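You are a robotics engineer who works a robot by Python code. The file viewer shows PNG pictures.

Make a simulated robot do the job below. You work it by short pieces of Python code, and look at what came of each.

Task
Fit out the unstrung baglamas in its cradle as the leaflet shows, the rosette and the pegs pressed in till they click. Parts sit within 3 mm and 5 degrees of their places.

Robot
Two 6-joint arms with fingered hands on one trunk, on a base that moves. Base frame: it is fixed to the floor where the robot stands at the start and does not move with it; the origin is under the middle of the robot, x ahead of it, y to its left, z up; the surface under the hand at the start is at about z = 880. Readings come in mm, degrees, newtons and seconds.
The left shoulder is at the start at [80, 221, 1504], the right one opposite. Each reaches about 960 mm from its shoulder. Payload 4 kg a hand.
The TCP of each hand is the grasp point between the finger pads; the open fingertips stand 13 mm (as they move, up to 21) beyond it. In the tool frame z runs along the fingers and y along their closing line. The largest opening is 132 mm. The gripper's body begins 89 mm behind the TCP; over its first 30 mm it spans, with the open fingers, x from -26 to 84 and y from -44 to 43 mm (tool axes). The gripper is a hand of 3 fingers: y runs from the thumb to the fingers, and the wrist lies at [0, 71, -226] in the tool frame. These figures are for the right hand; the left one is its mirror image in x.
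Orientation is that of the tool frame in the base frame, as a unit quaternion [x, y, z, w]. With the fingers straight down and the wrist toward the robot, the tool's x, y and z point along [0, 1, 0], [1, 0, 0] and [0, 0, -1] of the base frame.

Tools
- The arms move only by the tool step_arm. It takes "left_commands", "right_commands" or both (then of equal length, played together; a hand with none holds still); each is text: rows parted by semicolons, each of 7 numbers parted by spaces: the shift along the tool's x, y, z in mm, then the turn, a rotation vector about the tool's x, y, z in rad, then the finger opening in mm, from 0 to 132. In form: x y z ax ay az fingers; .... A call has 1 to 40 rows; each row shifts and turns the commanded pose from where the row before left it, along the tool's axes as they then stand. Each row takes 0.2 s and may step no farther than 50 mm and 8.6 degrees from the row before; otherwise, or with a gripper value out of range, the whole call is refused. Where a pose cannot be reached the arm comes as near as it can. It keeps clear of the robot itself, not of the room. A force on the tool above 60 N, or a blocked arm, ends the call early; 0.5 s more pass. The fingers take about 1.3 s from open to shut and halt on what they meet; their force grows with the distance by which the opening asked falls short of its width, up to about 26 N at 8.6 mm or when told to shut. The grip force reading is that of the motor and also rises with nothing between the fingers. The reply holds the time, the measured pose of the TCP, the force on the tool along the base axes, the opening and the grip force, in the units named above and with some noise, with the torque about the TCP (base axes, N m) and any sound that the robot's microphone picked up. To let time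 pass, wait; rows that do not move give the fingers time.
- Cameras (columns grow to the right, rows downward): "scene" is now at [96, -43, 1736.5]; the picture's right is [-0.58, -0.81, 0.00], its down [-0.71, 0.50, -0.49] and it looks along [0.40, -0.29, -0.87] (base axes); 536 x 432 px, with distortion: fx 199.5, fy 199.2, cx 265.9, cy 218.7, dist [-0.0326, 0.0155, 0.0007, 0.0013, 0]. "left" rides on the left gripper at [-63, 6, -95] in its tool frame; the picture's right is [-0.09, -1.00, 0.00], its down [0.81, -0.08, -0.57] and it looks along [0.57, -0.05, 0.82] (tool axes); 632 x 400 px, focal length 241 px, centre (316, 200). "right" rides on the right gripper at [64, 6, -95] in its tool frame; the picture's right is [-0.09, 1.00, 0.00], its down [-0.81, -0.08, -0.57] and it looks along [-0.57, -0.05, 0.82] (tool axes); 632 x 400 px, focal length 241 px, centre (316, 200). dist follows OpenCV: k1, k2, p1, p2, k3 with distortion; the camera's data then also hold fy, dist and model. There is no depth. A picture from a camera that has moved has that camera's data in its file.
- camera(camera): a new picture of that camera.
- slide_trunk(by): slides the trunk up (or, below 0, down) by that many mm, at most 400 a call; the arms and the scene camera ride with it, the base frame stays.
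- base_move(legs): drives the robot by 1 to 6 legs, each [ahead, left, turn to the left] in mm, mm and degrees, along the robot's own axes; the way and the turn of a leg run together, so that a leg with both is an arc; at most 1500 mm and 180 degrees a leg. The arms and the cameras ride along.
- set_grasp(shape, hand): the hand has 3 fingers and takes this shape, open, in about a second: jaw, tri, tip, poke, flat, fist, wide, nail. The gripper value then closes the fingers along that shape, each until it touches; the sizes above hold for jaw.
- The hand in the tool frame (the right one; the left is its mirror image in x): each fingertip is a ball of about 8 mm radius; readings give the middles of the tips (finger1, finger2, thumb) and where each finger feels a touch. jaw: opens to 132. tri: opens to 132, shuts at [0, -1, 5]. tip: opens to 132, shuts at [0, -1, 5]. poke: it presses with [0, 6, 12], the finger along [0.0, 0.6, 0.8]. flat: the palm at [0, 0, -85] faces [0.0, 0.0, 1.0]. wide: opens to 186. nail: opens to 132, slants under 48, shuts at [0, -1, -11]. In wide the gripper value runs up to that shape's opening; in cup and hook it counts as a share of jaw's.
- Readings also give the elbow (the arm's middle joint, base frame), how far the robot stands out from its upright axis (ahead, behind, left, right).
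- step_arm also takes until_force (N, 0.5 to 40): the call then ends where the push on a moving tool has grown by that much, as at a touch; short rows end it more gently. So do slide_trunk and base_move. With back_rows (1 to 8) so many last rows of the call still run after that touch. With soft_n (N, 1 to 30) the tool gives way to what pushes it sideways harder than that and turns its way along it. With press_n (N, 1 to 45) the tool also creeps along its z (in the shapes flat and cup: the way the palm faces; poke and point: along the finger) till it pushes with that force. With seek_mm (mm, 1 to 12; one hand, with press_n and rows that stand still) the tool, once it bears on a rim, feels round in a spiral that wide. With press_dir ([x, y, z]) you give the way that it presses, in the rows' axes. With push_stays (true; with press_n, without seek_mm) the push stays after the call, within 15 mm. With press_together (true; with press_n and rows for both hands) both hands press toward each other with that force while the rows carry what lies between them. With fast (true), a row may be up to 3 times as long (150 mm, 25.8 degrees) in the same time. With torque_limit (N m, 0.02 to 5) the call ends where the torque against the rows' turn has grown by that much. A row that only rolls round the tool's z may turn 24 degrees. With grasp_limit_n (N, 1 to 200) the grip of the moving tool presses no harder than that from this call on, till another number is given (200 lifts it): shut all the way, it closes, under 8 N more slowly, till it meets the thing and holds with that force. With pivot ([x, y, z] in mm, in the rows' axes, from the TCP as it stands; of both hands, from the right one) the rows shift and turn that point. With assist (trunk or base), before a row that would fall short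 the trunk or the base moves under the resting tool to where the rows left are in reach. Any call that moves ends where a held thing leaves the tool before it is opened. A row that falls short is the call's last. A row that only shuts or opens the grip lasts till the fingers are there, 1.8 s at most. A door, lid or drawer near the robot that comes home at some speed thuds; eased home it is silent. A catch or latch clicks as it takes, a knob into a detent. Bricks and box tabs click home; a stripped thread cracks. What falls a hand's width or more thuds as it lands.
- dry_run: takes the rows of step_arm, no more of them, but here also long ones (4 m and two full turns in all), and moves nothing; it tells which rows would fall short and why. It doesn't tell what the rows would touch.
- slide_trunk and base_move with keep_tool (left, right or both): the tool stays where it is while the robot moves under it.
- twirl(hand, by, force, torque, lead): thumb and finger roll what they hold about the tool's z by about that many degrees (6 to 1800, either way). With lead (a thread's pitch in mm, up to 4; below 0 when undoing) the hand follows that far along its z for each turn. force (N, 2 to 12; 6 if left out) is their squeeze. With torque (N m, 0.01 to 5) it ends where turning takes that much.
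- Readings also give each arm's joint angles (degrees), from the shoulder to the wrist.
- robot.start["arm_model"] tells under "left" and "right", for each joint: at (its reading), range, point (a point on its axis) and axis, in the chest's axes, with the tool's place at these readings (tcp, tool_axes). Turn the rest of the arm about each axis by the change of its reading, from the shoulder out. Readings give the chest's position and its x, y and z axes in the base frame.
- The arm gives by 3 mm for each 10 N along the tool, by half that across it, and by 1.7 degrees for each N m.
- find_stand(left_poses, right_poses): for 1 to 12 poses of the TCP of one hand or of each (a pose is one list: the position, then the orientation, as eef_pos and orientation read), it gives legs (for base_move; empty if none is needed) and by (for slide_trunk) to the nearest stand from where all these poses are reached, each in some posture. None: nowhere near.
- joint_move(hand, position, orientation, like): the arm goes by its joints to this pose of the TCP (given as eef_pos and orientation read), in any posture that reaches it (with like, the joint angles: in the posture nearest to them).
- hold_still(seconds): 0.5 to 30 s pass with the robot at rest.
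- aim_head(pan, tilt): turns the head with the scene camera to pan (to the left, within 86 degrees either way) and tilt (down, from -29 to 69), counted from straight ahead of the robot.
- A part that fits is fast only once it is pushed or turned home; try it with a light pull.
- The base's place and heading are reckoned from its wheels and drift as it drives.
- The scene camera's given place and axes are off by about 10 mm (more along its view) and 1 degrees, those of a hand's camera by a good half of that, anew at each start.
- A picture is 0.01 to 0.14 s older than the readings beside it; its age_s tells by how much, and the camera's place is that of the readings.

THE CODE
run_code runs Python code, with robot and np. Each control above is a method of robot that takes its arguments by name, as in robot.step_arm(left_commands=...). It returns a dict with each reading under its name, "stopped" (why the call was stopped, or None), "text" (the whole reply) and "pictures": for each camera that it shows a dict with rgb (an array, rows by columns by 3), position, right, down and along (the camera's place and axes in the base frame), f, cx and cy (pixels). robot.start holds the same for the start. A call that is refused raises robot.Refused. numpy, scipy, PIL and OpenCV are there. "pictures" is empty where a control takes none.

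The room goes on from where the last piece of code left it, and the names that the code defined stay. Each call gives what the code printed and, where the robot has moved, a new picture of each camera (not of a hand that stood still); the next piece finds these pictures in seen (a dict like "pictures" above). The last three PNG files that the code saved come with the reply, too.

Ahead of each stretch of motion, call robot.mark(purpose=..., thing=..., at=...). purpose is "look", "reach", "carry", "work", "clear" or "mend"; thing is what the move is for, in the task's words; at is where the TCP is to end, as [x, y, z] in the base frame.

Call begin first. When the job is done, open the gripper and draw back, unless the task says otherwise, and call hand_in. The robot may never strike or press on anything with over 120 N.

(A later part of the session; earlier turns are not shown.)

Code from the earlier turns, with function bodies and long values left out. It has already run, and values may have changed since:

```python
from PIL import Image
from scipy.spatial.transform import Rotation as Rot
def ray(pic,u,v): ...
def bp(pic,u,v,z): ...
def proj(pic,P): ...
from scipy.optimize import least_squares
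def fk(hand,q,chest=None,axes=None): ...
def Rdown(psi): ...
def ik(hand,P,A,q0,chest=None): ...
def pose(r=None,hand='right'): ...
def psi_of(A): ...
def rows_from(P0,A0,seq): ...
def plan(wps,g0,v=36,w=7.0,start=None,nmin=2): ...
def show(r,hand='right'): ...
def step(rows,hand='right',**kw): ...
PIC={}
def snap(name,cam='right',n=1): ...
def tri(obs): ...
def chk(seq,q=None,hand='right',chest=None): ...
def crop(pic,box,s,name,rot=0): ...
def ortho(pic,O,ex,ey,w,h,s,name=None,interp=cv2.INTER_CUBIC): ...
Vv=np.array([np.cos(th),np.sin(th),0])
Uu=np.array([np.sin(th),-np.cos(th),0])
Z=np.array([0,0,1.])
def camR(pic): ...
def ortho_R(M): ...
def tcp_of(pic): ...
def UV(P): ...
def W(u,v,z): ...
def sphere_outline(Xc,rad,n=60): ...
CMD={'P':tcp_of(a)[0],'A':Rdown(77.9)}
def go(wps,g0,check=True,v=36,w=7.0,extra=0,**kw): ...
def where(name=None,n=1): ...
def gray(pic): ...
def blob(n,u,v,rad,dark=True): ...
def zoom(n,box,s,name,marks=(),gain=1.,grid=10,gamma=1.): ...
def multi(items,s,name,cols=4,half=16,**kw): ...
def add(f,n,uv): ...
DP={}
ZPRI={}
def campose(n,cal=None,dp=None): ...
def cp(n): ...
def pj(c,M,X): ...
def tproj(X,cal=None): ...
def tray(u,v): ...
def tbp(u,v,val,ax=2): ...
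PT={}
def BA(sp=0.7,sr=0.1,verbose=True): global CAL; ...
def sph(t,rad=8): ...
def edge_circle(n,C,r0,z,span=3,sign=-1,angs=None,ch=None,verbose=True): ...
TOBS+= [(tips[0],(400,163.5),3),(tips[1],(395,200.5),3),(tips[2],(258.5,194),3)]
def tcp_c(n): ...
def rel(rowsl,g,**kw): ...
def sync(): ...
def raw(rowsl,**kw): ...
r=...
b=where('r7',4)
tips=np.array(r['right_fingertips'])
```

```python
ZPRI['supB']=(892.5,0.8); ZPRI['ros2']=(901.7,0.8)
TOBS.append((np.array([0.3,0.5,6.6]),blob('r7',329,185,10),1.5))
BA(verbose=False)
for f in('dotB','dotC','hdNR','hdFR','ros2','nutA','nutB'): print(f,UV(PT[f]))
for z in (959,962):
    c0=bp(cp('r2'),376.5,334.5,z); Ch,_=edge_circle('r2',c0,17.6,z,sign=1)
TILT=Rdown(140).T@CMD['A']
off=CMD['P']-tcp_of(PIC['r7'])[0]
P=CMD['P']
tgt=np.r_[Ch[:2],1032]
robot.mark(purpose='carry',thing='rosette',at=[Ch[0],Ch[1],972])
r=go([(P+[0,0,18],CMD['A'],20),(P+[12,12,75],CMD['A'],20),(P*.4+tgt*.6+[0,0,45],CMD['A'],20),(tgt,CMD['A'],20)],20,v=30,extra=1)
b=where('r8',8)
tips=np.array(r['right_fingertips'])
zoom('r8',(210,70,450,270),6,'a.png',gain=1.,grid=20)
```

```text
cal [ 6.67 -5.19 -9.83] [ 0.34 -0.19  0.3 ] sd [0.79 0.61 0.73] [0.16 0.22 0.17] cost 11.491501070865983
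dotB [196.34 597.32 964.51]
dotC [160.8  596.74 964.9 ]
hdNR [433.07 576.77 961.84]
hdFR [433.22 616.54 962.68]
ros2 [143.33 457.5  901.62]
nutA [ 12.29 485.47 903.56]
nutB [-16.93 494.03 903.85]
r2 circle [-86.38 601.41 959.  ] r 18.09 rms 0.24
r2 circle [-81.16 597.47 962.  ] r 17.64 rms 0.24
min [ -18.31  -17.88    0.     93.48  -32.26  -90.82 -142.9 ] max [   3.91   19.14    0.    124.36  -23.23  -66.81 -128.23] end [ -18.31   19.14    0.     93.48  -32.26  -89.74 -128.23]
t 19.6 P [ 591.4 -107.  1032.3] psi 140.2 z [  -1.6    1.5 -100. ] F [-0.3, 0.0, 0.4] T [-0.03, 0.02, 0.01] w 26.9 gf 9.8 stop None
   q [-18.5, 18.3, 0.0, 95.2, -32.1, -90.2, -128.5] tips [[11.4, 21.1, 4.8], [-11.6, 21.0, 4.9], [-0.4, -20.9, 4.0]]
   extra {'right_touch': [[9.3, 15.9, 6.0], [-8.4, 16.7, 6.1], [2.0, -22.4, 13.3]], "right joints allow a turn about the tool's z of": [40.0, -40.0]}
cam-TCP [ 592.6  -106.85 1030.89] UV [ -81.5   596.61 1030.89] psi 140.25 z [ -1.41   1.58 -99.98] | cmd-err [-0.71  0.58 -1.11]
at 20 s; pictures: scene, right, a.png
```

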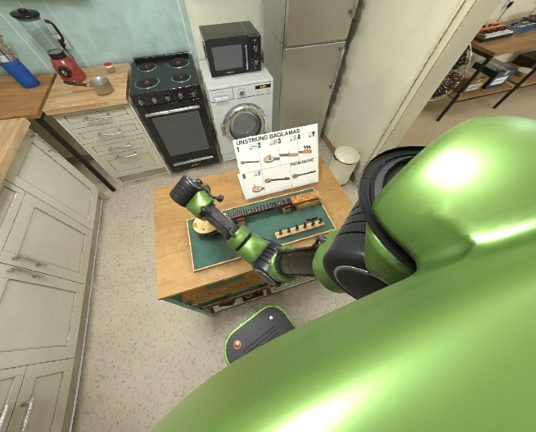

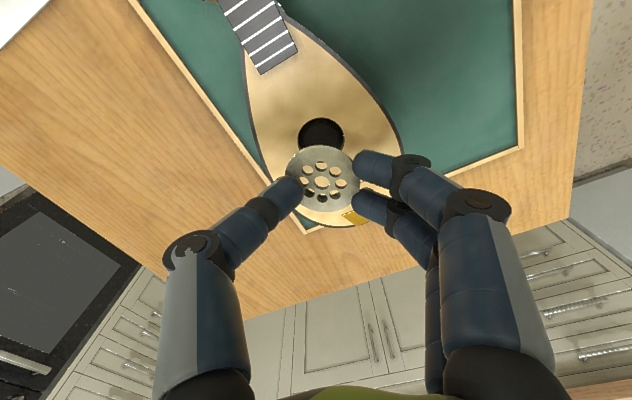

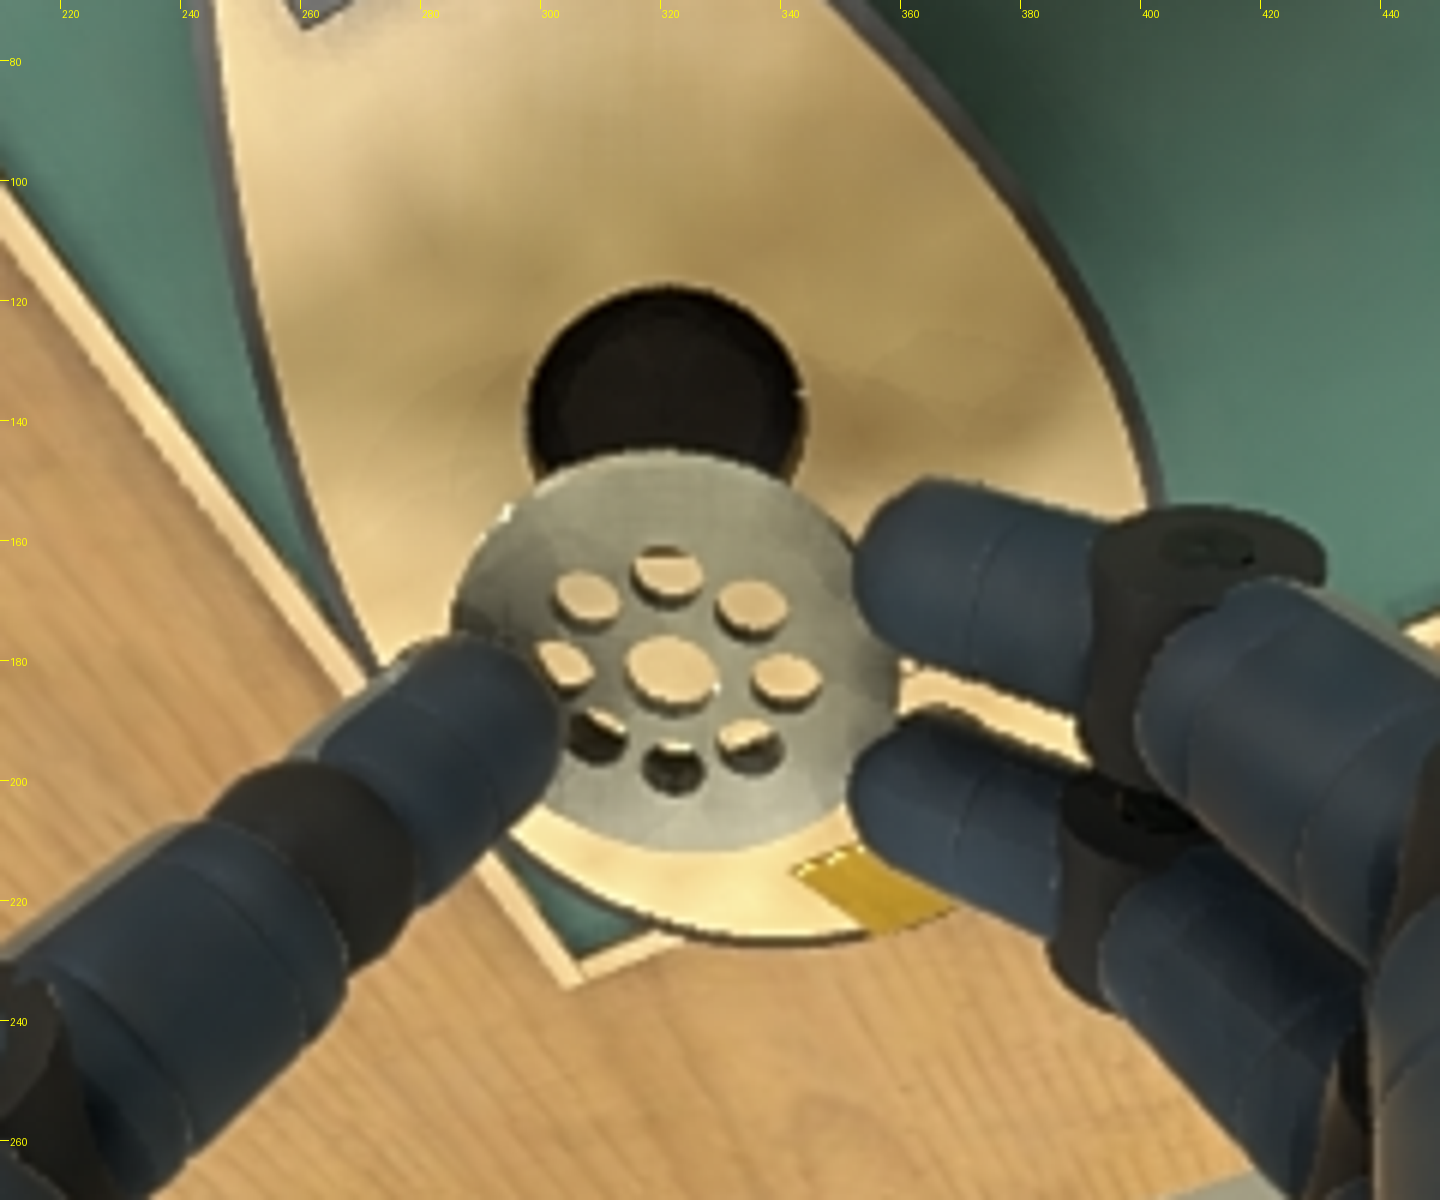

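```python
print(r['text'][r['text'].find('right_eef'):][:700])
zoom('r8',(275,135,375,220),15,'a.png',gain=1.,grid=5)
# pattern radius from r7
hs7=[blob('r7',u,v,7.5) for u,v in[(329,167.5),(343.3,172.5),(348.8,184.3),(342.7,196),(329.3,201),(316,197),(309.8,185.7),(315,173.5)]]
c7=tbp(*blob('r7',329,185,10),6.6); print(c7,[np.round(np.linalg.norm(tbp(*h,6.6)-c7),2) for h in hs7])
for z in (961,962,963): edge_circle('r8',bp(cp('r8'),321,140,z),17.6,z,sign=1,angs=np.arange(-110,70,3))
```

```text
right_eef_pos: [591.4, -107.0, 1032.3]
right_orientation: [-0.424, 0.905, 0.01, -0.004]
right_ft_force: [-0.3, 0.0, 0.4]
right_ft_torque: [-0.03, 0.02, 0.01]
right_gripper_width: 26.9
right_grip_force: 9.8
right_shape: jaw
right_fingertips: [[11.4, 21.1, 4.8], [-11.6, 21.0, 4.9], [-0.4, -20.9, 4.0]]
right_touch: [[9.3, 15.9, 6.0], [-8.4, 16.7, 6.1], [2.0, -22.4, 13.3]]
right_joint angles: [-18.5, 18.3, 0.0, 95.2, -32.1, -90.2, -128.5]
right_elbow: [224.3, -172.7, 1157.0]
right joints allow a turn about the tool's z of: [40.0, -40.0]
trunk travel left (down, up): [-756.0, 84.0]
robot x, y, heading: [1.7, -1.5, 0.1]
stands out: [668.0, 290.0, 739.0, 309.0]
chest position: [3.8, 2.2, 1503.2]
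ch
[0.74 0.45 6.6 ] [np.float64(10.58), np.float64(10.54), np.float64(10.57), np.float64(10.6), np.float64(10.71), np.float64(10.67), np.float64(10.6), np.float64(10.5)]
r8 circle [-80.21 598.11 961.  ] r 17.54 rms 0.10
r8 circle [-79.84 597.96 962.  ] r 17.44 rms 0.10
r8 circle [-79.47 597.8  963.  ] r 17.34 rms 0.10
at 20 s; pictures: a.png
```

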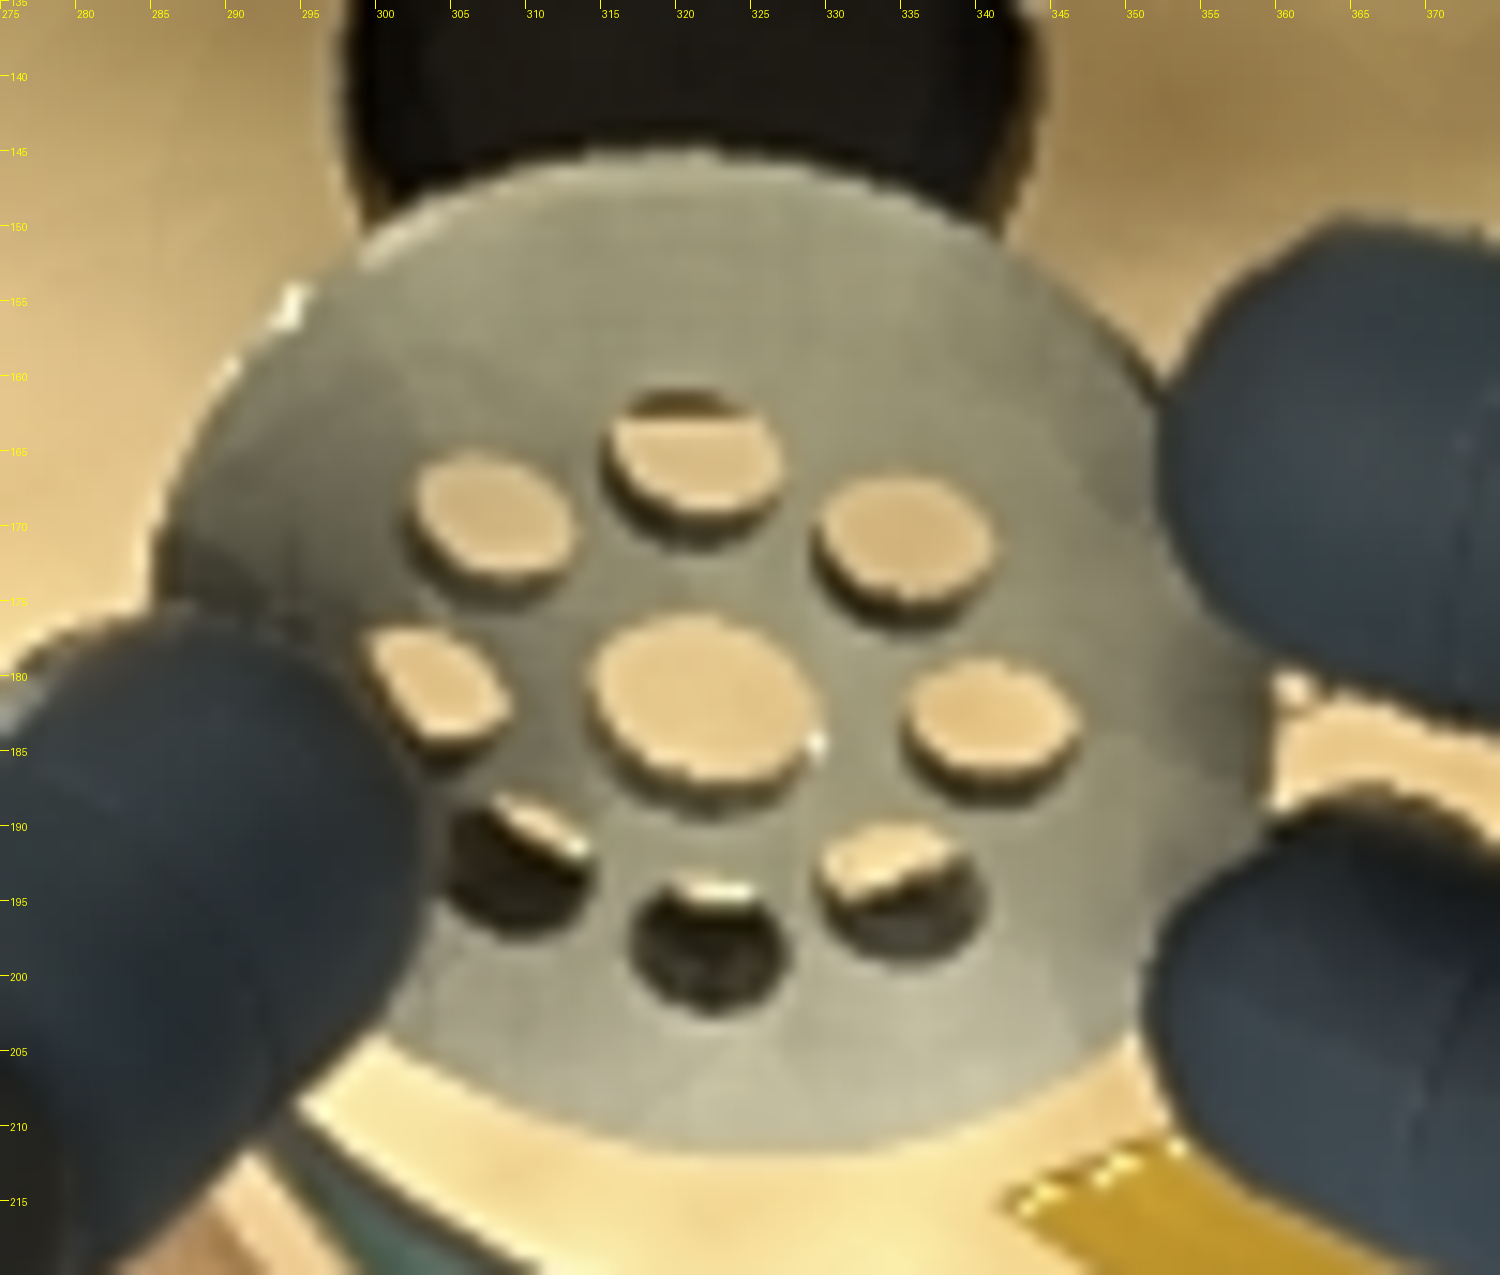

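```python
pat=np.array([[10.6*np.cos(t),10.6*np.sin(t),0] for t in np.radians([0,45,90,135,180,225,270,315])]+[[0,0,0]])
def fitros(obs,x0=(0,0,7,0,0,0)):
    ix=[i for i,o in enumerate(obs) if o is not None]; ob=np.array([obs[i] for i in ix])
    s=least_squares(lambda x:(tproj(Rot.from_rotvec(x[3:]).apply(pat[ix])+x[:3])-ob).ravel(),x0)
    print('centre',s.x[:3],'rot deg',np.degrees(s.x[3:]),'rms',np.std(s.fun).round(2)); return s.x
x7=fitros(hs7+[blob('r7',329,185,10)])
x8=fitros([(321.2,166.3),(335.2,171.85),(341.0,183.9),(335.2,194.6),(322.2,198.0),(309.3,192.8),None,(307.6,170.5),(321.8,182.7)])
t=np.radians(np.arange(0,361,5)); ring=np.stack([np.cos(t),np.sin(t),0*t],1)
zoom('r8',(275,135,375,220),12,'a.png',[tproj(Rot.from_rotvec(x8[3:]).apply(ring*21.2)+x8[:3])],grid=5)
C2,_=edge_circle('r2',bp(cp('r2'),376.5,334.5,962.5),17.5,962.5,sign=1); C8,_=edge_circle('r8',bp(cp('r8'),321,140,962.5),17.5,962.5,sign=1,angs=np.arange(-110,70,3))
add('hole','r2',pj(*campose('r2'),C2)[0]); add('hole','r8',pj(*campose('r8'),C8)[0])
multi([('r8',260.5,74.8),('r2',323.5,322.5),('r8',298,52),('r2',343.5,310.5),('r8',341.5,215.3),('r2',431.7,351.2),('r8',523,149),('r3',625,292)],12,'b.png')
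```

```text
centre [0.47 0.45 6.93] rot deg [ 0.57 -0.5   3.3 ] rms 0.04
centre [ 0.66 -3.56  9.6 ] rot deg [-9.44  2.6   3.33] rms 0.08
r2 circle [-80.3  596.81 962.5 ] r 17.57 rms 0.24
r8 circle [-79.66 597.88 962.5 ] r 17.39 rms 0.10
at 20 s; pictures: a.png, b.png
```

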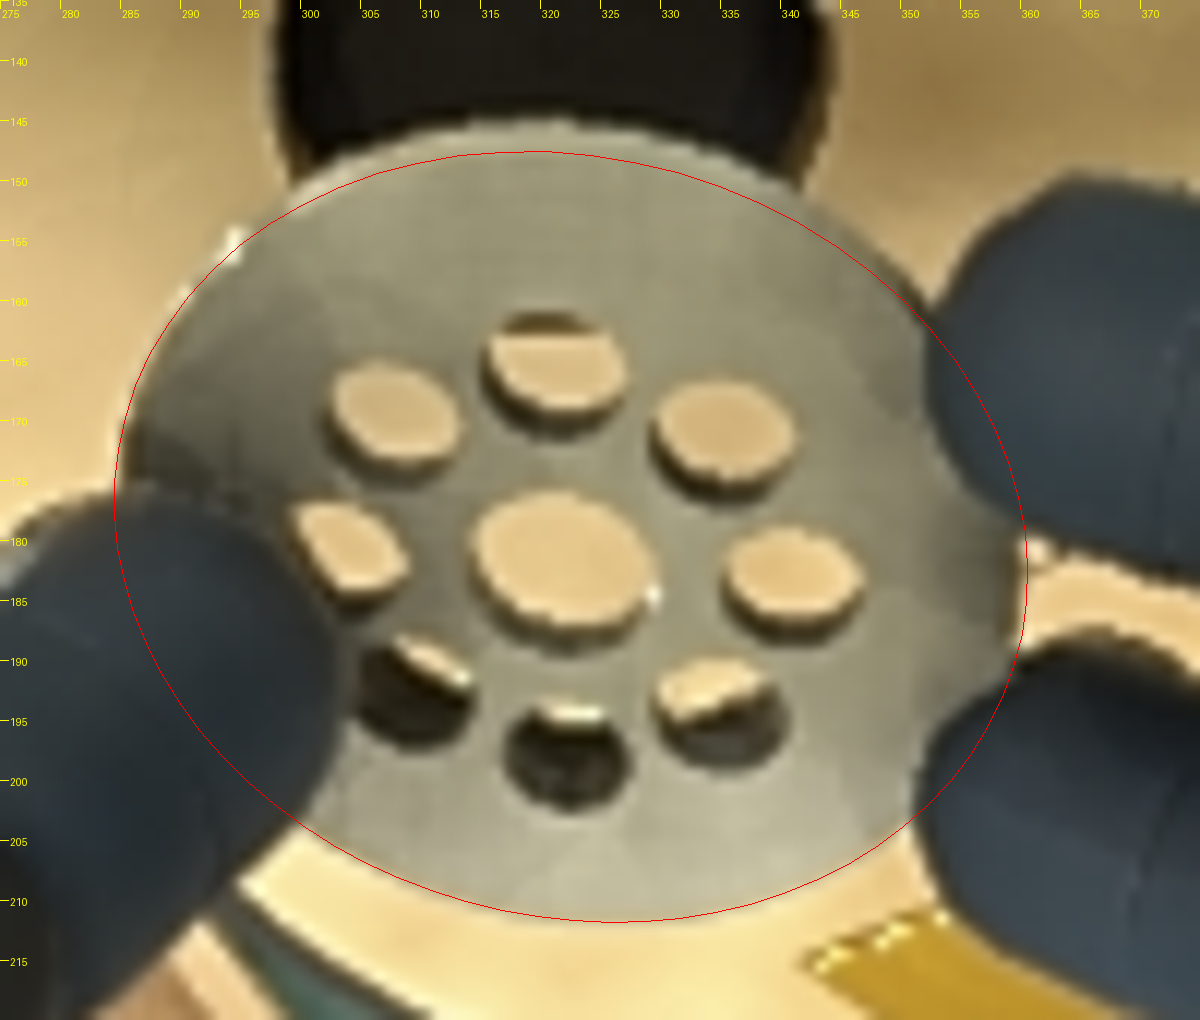

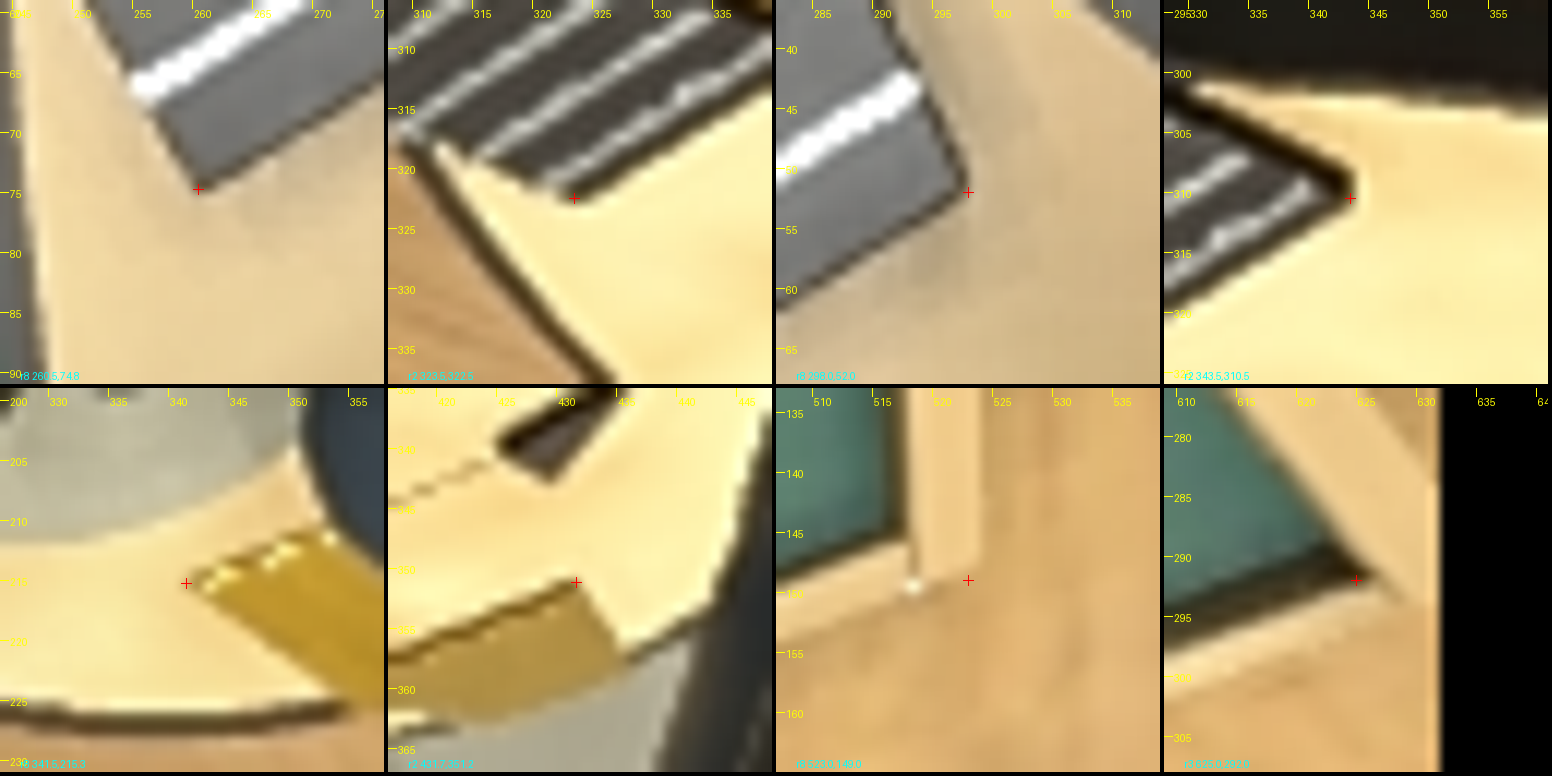

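```python
add('fbF','r8',(260.8,75.0)); add('fbF','r2',(323.6,322.7)); add('fbN','r8',(298,52)); add('fbN','r2',(343.6,310.9)); add('matNLi','r8',(517.6,145.2)); add('matNLi','r3',(626.5,291.8))
BA(verbose=False)
for f in('hole','fbF','fbN','matNLi','lros','lT'): print(f,UV(PT[f]))
print(DP['r8'])
upl=np.cos(np.radians(20))*Z+np.sin(np.radians(20))*Vv
O=PT['lros']-Uu*28+upl*20
i1=ortho(cp('r3'),O,Uu,-upl,64,40,12); i2=ortho(cp('r2'),O,Uu,-upl,64,40,12)
Image.fromarray(np.hstack([i1,i2])).save('a.png')
O=PT['lros']-Uu*9+upl*8
i1=ortho(cp('r3'),O,Uu,-upl,18,16,42); i2=ortho(cp('r2'),O,Uu,-upl,18,16,42)
Image.fromarray(np.hstack([i1,i2])).save('b.png')
```

```text
cal [ 6.28 -5.06 -9.8 ] [ 0.34 -0.09  0.39] sd [0.71 0.6  0.7 ] [0.16 0.2  0.13] cost 12.23968329600119
hole [-80.2  597.61 961.85]
fbF [-22.15 611.52 963.71]
fbN [-22.22 584.21 963.97]
matNLi [-206.39  424.01  895.62]
lros [173.61 743.84 924.32]
lT [208.04 724.72 890.35]
[-0.24  0.16  0.27  0.    0.    0.  ]
at 20 s; pictures: a.png, b.png
```

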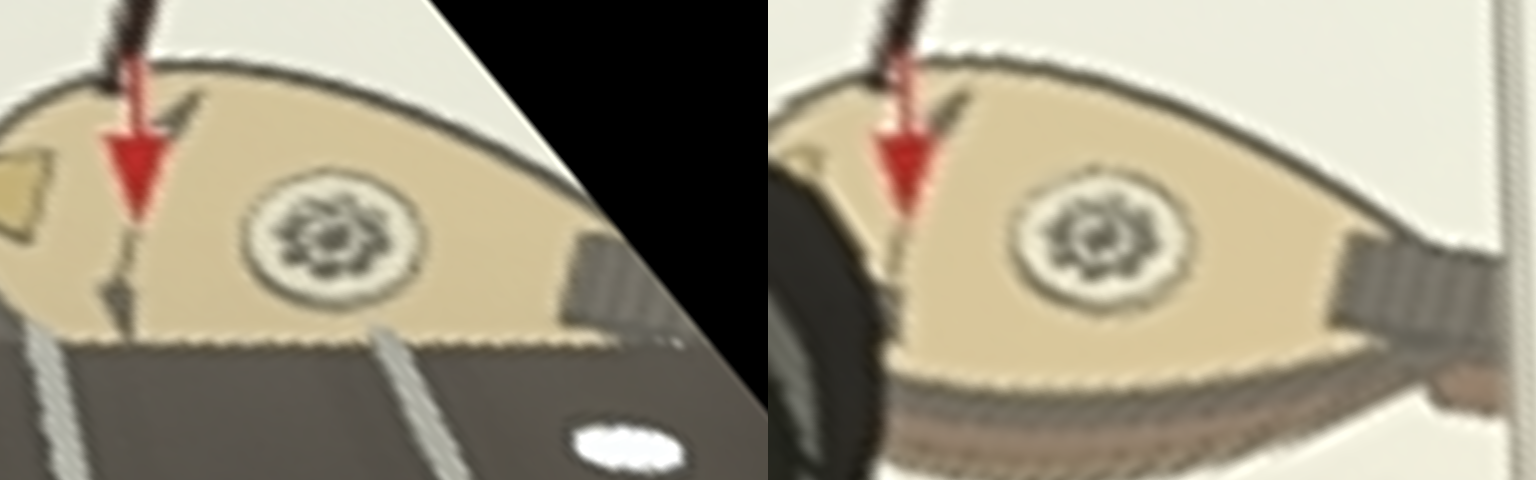

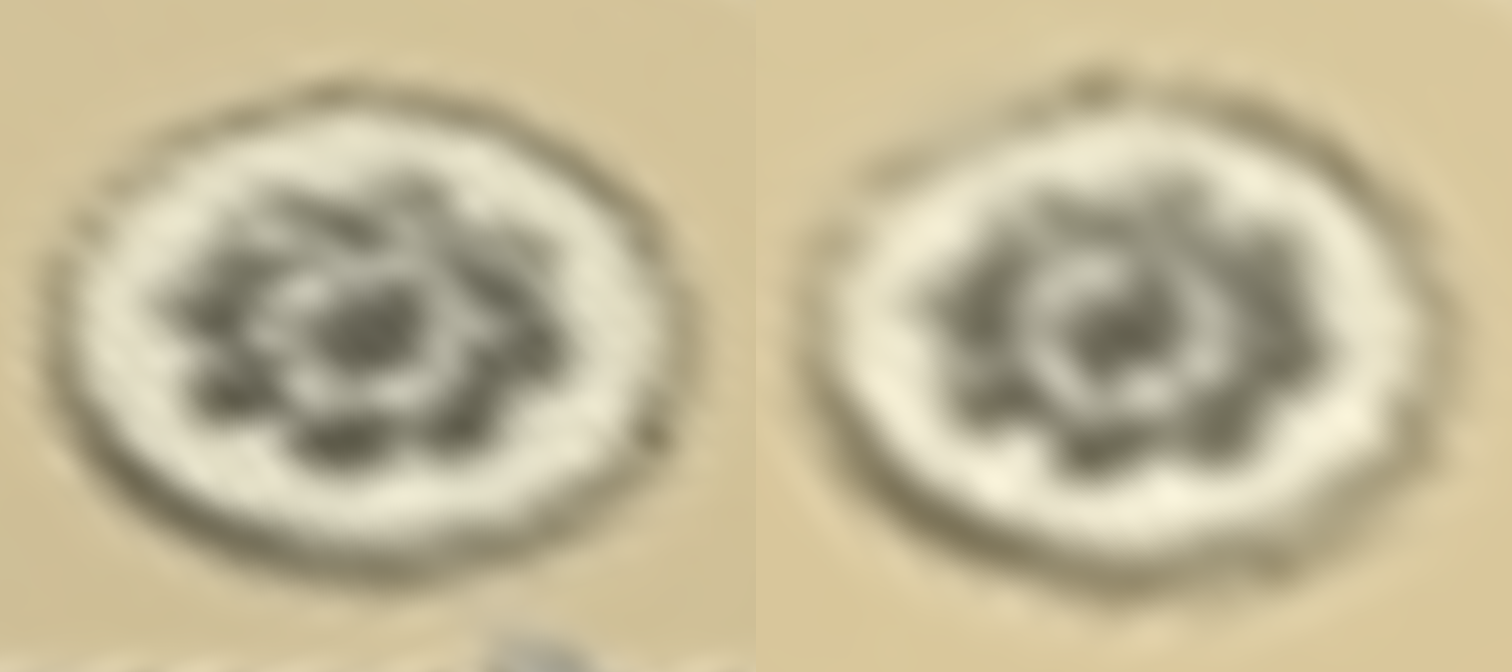

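```python
Rrt=Rot.from_rotvec(x8[3:]).as_matrix(); prt=x8[:3]
Aw=Rdown(117)@Rot.from_rotvec([np.radians(-4),0,0]).as_matrix()
At=Aw@Rrt.T
H=PT['hole']
def tcp_for(plug_bottom,At,Rrt,prt): return plug_bottom-At@(prt+Rrt@[0,0,9.])
P8,A8=tcp_of(PIC['r8'])
offP=CMD['P']-P8; offA=CMD['A']@A8.T
tgt=tcp_for(H+[0,0,6],At,Rrt,prt); print(UV(tgt),psi_of(At),At[:,2])
robot.mark(purpose='carry',thing='rosette',at=list(tgt-[0,0,7]))
r=go([(tgt+offP,offA@At,20)],20,v=16,w=5,extra=1)
b=where('r9',8)
zoom('r9',(260,120,400,230),11,'a.png',gain=1.,grid=5)
```

```text
[-82.91 594.88 986.06] 120.11419098678094 [ 0.09 -0.06 -0.99]
min [ -22.33   18.34    0.     85.29  -44.83  -92.54 -126.45] max [ -18.67   18.95    0.     93.21  -33.38  -89.91 -103.52] end [ -22.33   18.51    0.     85.29  -44.83  -92.54 -103.52]
t 21.4 P [ 591.6 -103.7  988.2] psi 120.1 z [  8.8  -6.7 -99.4] F [0.0, 0.2, 0.6] T [-0.01, 0.0, 0.02] w 26.9 gf 10.1 stop None
   q [-22.8, 17.7, 0.0, 86.8, -45.1, -93.1, -103.7] tips [[11.4, 21.1, 4.8], [-11.6, 21.0, 4.9], [-0.4, -20.9, 4.0]]
   extra {'right_touch': [[8.3, 15.8, 6.0], [-7.4, 17.0, 7.5], [2.7, -23.2, 14.1]], "right joints allow a turn about the tool's z of": [40.0, -60.0]}
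cam-TCP [ 591.6  -103.73  986.56] UV [-84.16 594.7  986.56] psi 120.04 z [  8.92  -6.68 -99.38] | cmd-err [-0.5   1.83 -0.61]
at 21 s; pictures: scene, right, a.png
```

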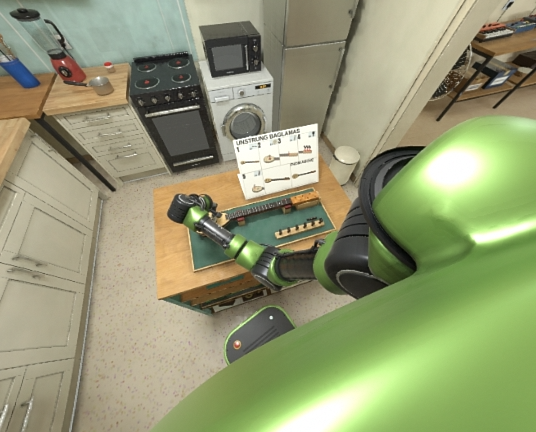

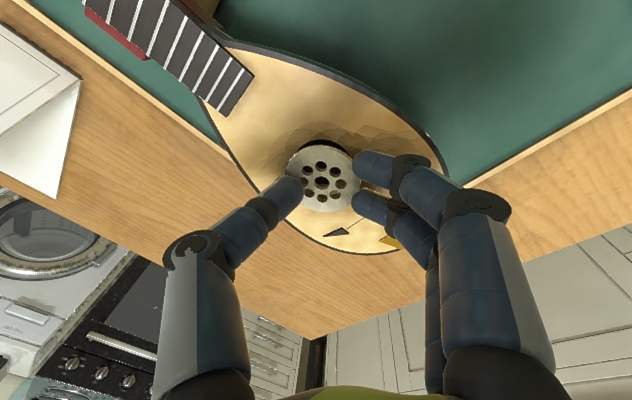

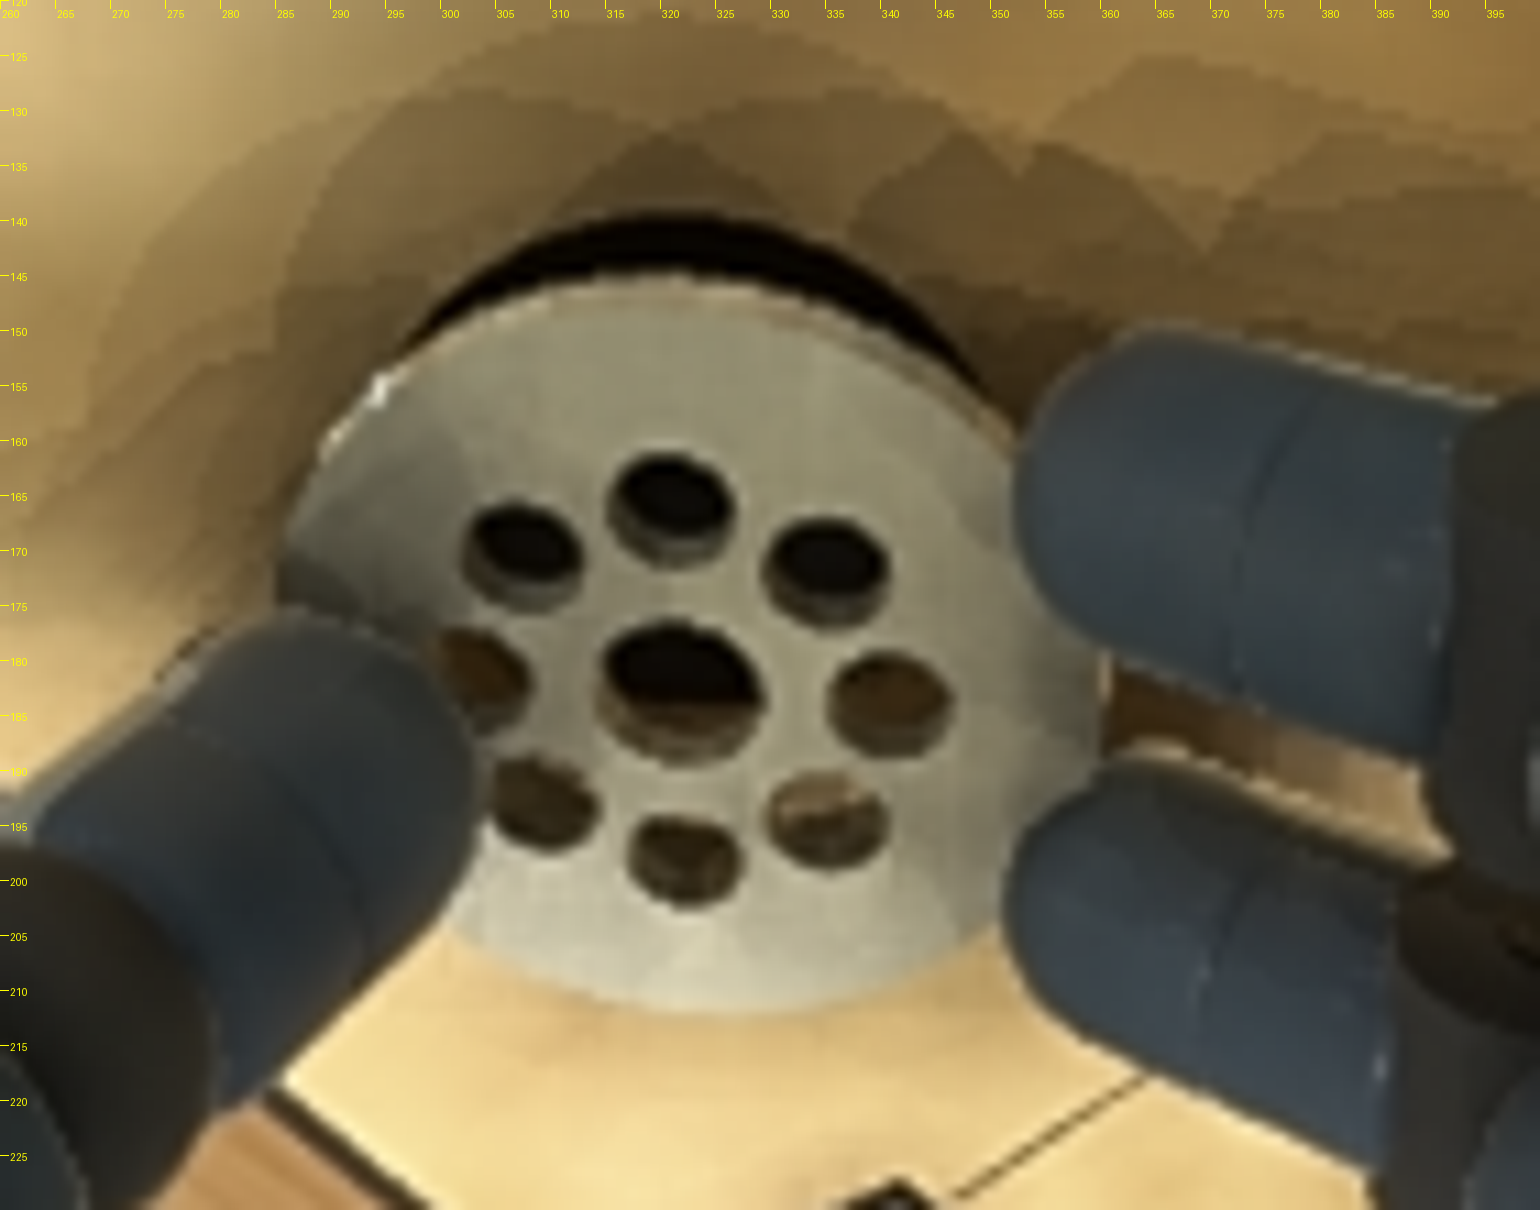

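```python
it=[('r9',*pj(*campose('r9'),PT[f])[0]) for f in('fbF','fbN')]
multi(it,14,'b.png',cols=2)
hring=lambda C,r_: C+r_*(ring[:,:1]*Uu+ring[:,1:2]*Vv)
zoom('r9',(280,125,370,175),16,'a.png',[pj(*campose('r9'),hring(H,17.45))],grid=5,gain=1.3)
arc=np.array([(297,150.6),(305,143.7),(313,140.2),(321,139.2),(329,140.1),(337,143.5),(345,150.2)])
E=np.array([bp(cp('r9'),u,v,H[2]) for u,v in arc]); s=least_squares(lambda x:np.hypot(E[:,0]-x[0],E[:,1]-x[1])-17.45,H[:2]); print(UV(np.r_[s.x,0]),s.fun, UV(H))
P9,A9=tcp_of(PIC['r9']); print('plug',UV(P9+A9@(prt+Rrt@[0,0,9])),'top',UV(P9+A9@prt))
```

```text
[-79.26 597.98   0.  ] [ 0.08 -0.14 -0.02  0.02  0.1  -0.   -0.05] [-80.2  597.61 961.85]
plug [-81.36 597.49 968.38] top [-80.96 597.9  977.36]
at 21 s; pictures: b.png, a.png
```

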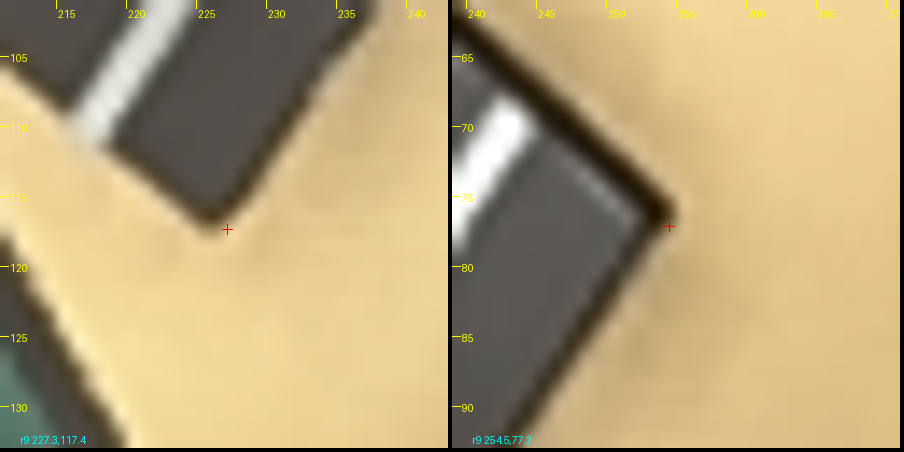

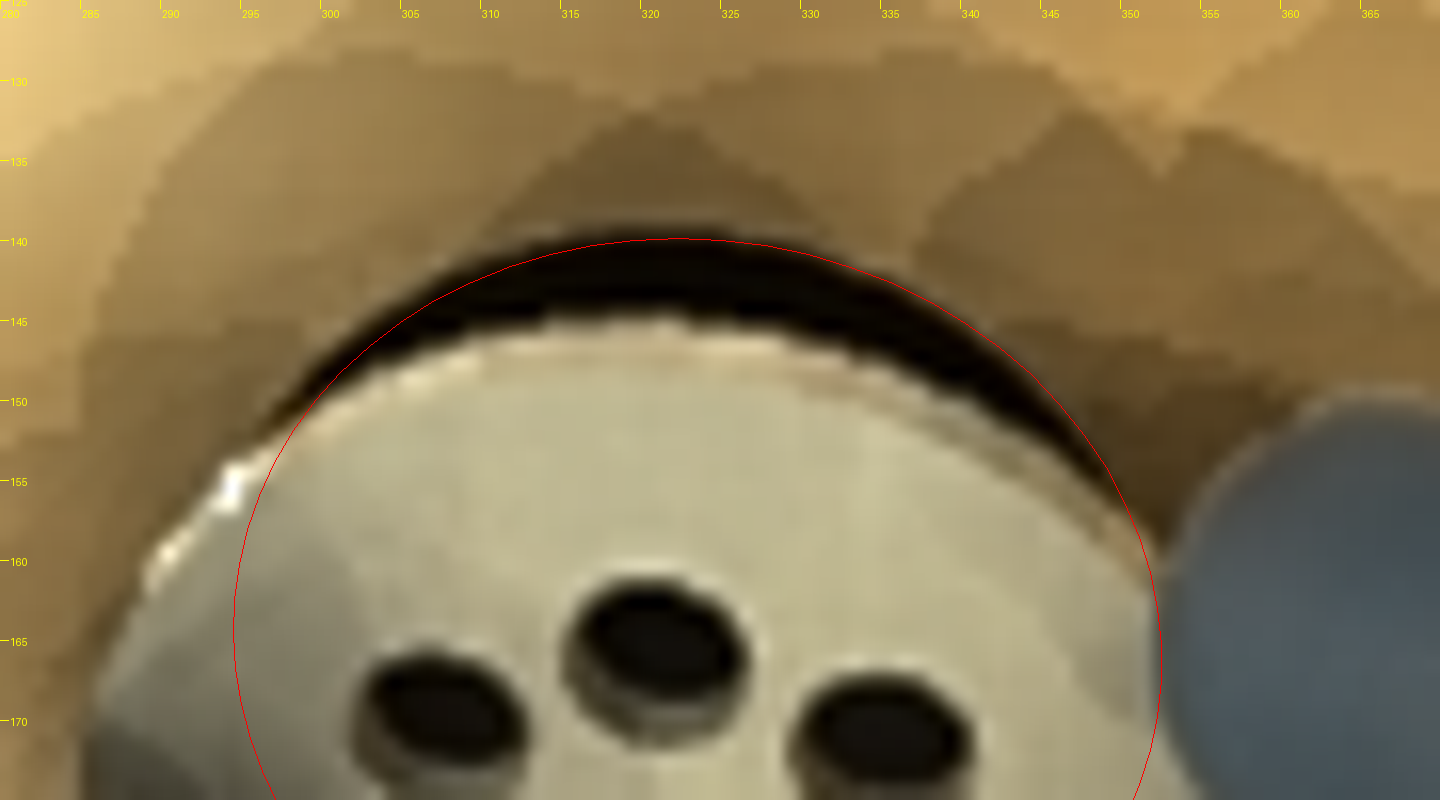

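```python
def wrel(ds,g,**kw):
    """world-frame shifts given as (U,V,z)"""
    P0=CMD['P'].copy()
    r=raw([tuple(CMD['A'].T@W(*d))+(0,0,0,g) for d in ds],**kw)
    if r['stopped']:
        zc=tcp_of(snap('_'))[0][2]; CMD['P'][2]=zc
    return r
r=wrel([(1.8,0.3,-2.5),(0,0,-2),(0,0,-2),(0,0,-1.5),(0,0,-1.5),(0,0,-1.5),(0,0,-1.5)],20,until_force=3)
b=where('r10',6)
P,A=tcp_of(b); print('plug',UV(P+A@(prt+Rrt@[0,0,9])))
zoom('r10',(260,120,400,230),11,'a.png',gain=1.,grid=5)
```

```text
t 23.3 P [ 590.2 -105.4  981.3] psi 120.1 z [  8.6  -6.6 -99.4] F [-0.4, 1.4, 1.1] T [0.0, 0.02, -0.05] w 26.4 gf 10.4 stop stopped in row 7 (right hand): the force on the tool changed by as much as was asked; the commanded pose now lies on the row's line, as far along as the tool got
   q [-22.7, 17.3, 0.0, 86.1, -45.0, -92.2, -103.0] tips [[11.4, 21.1, 4.8], [-11.6, 21.0, 4.9], [-0.4, -20.9, 4.0]]
   extra {'right_touch': [[8.7, 16.1, 5.9], [-8.7, 15.7, 7.9], [1.7, -23.4, 14.1]], "right joints allow a turn about the tool's z of": [40.0, -60.0], 'stopped in row 7 (right hand)': "the force on the tool changed by as much as was asked; the commanded pose now lies on the row's line, as far along as the tool got"}
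cam-TCP [ 589.7  -105.67  978.93] UV [-81.73 593.49 978.93] psi 120.06 z [  8.7   -6.62 -99.4 ] | cmd-err [-2.13  1.7   0.  ]
plug [-78.93 596.25 960.74]
at 23 s; pictures: scene, right, a.png
```

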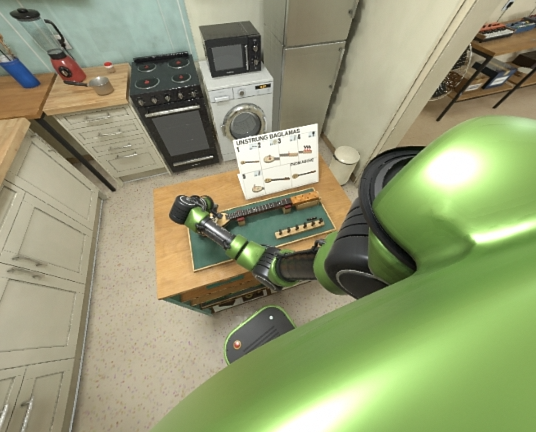

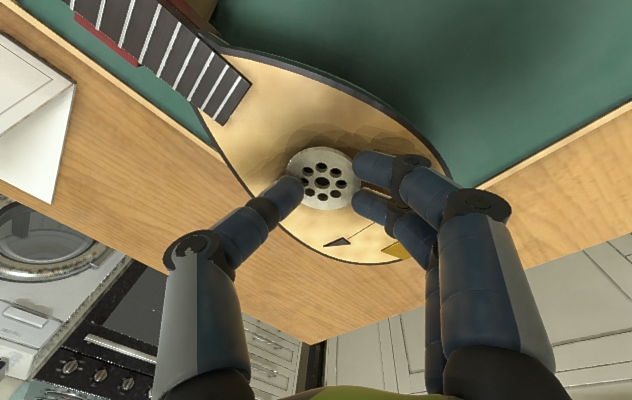

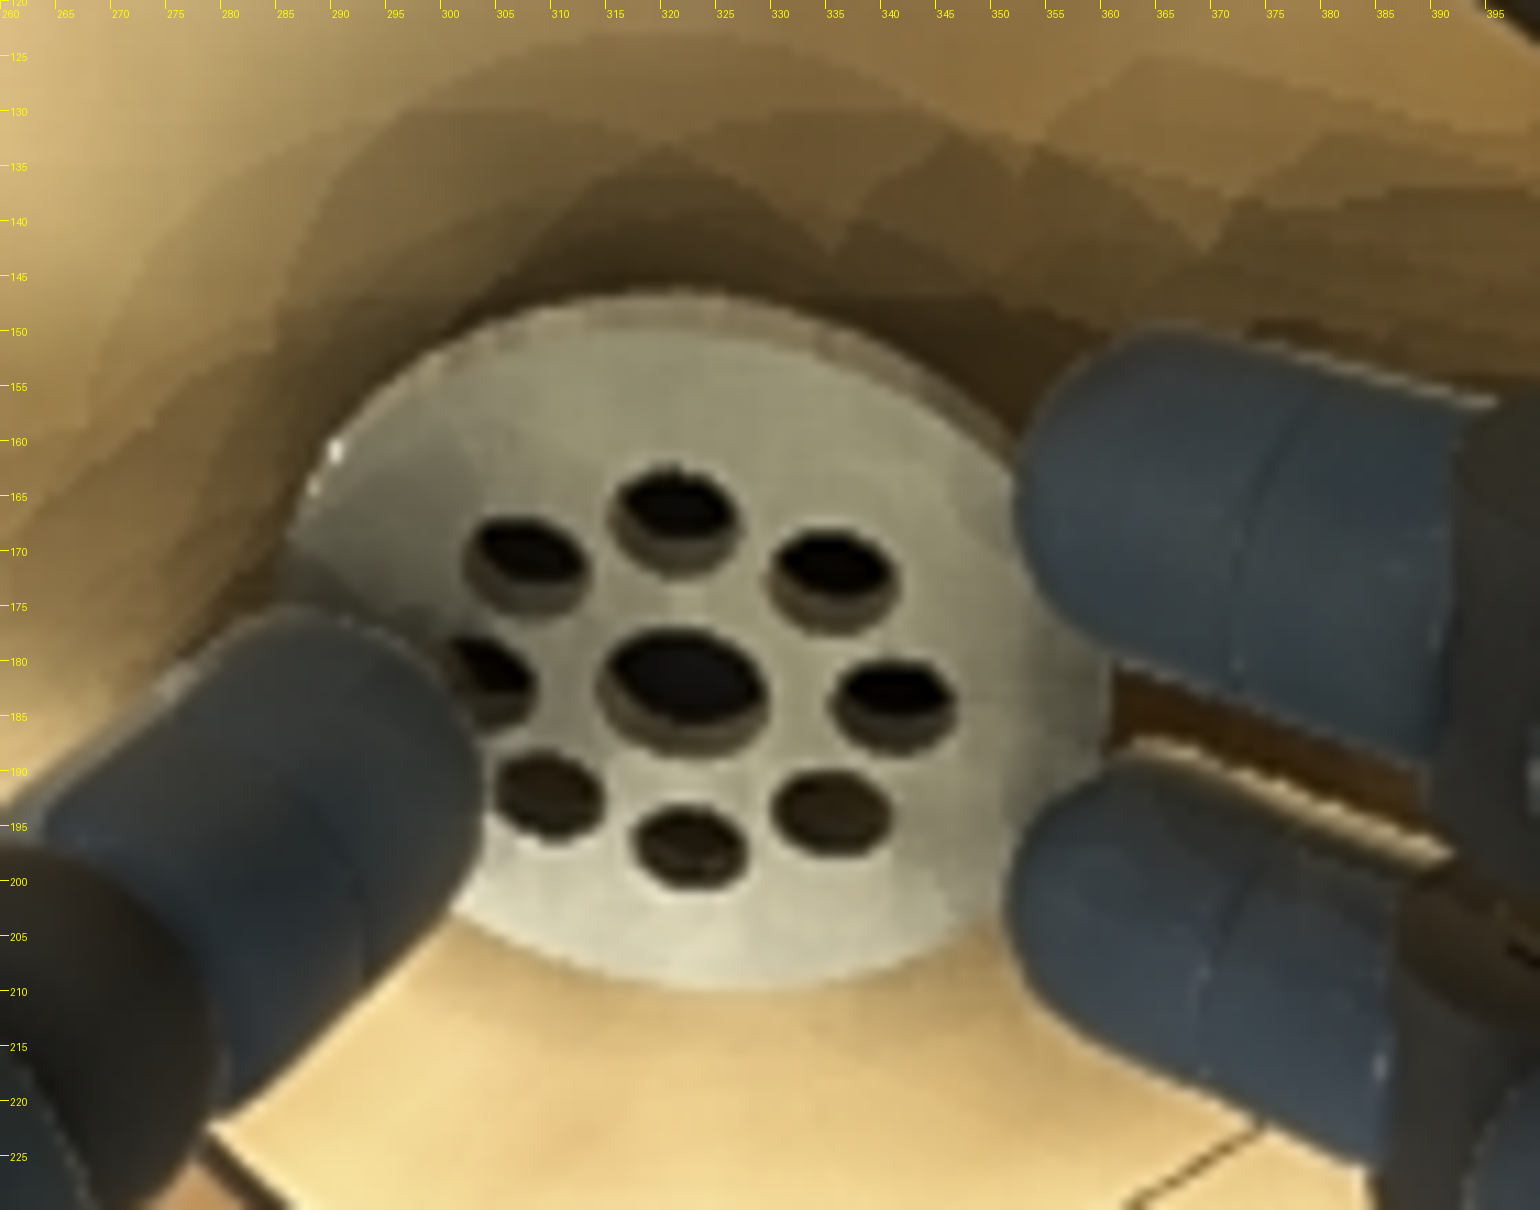

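```python
add('fbF','r9',(226.2,118.0)); add('fbN','r9',(254.6,76.9))
add('hole','r9',pj(*campose('r9'),np.r_[s.x,H[2]])[0])
x10=fitros([(321.4,167.4),(335.7,172.9),(341.3,184.2),(335.6,193.9),(322.8,197.0),(310.0,192.4),None,(307.9,171.5),(322.2,182.9)],x8)
it=[('r10',*pj(*campose('r10'),PT[f])[0]) for f in('fbF','fbN')]+[('r10',323,246),('r9',323.5,236.5),('r2',373,361),('r10',380.5,252.5),('r9',379,240),('r8',341.5,215.3)]
multi(it,12,'b.png',cols=4)
```

```text
centre [ 0.07 -3.31 10.15] rot deg [-9.21  7.81  3.19] rms 0.06
at 23 s; pictures: b.png
```

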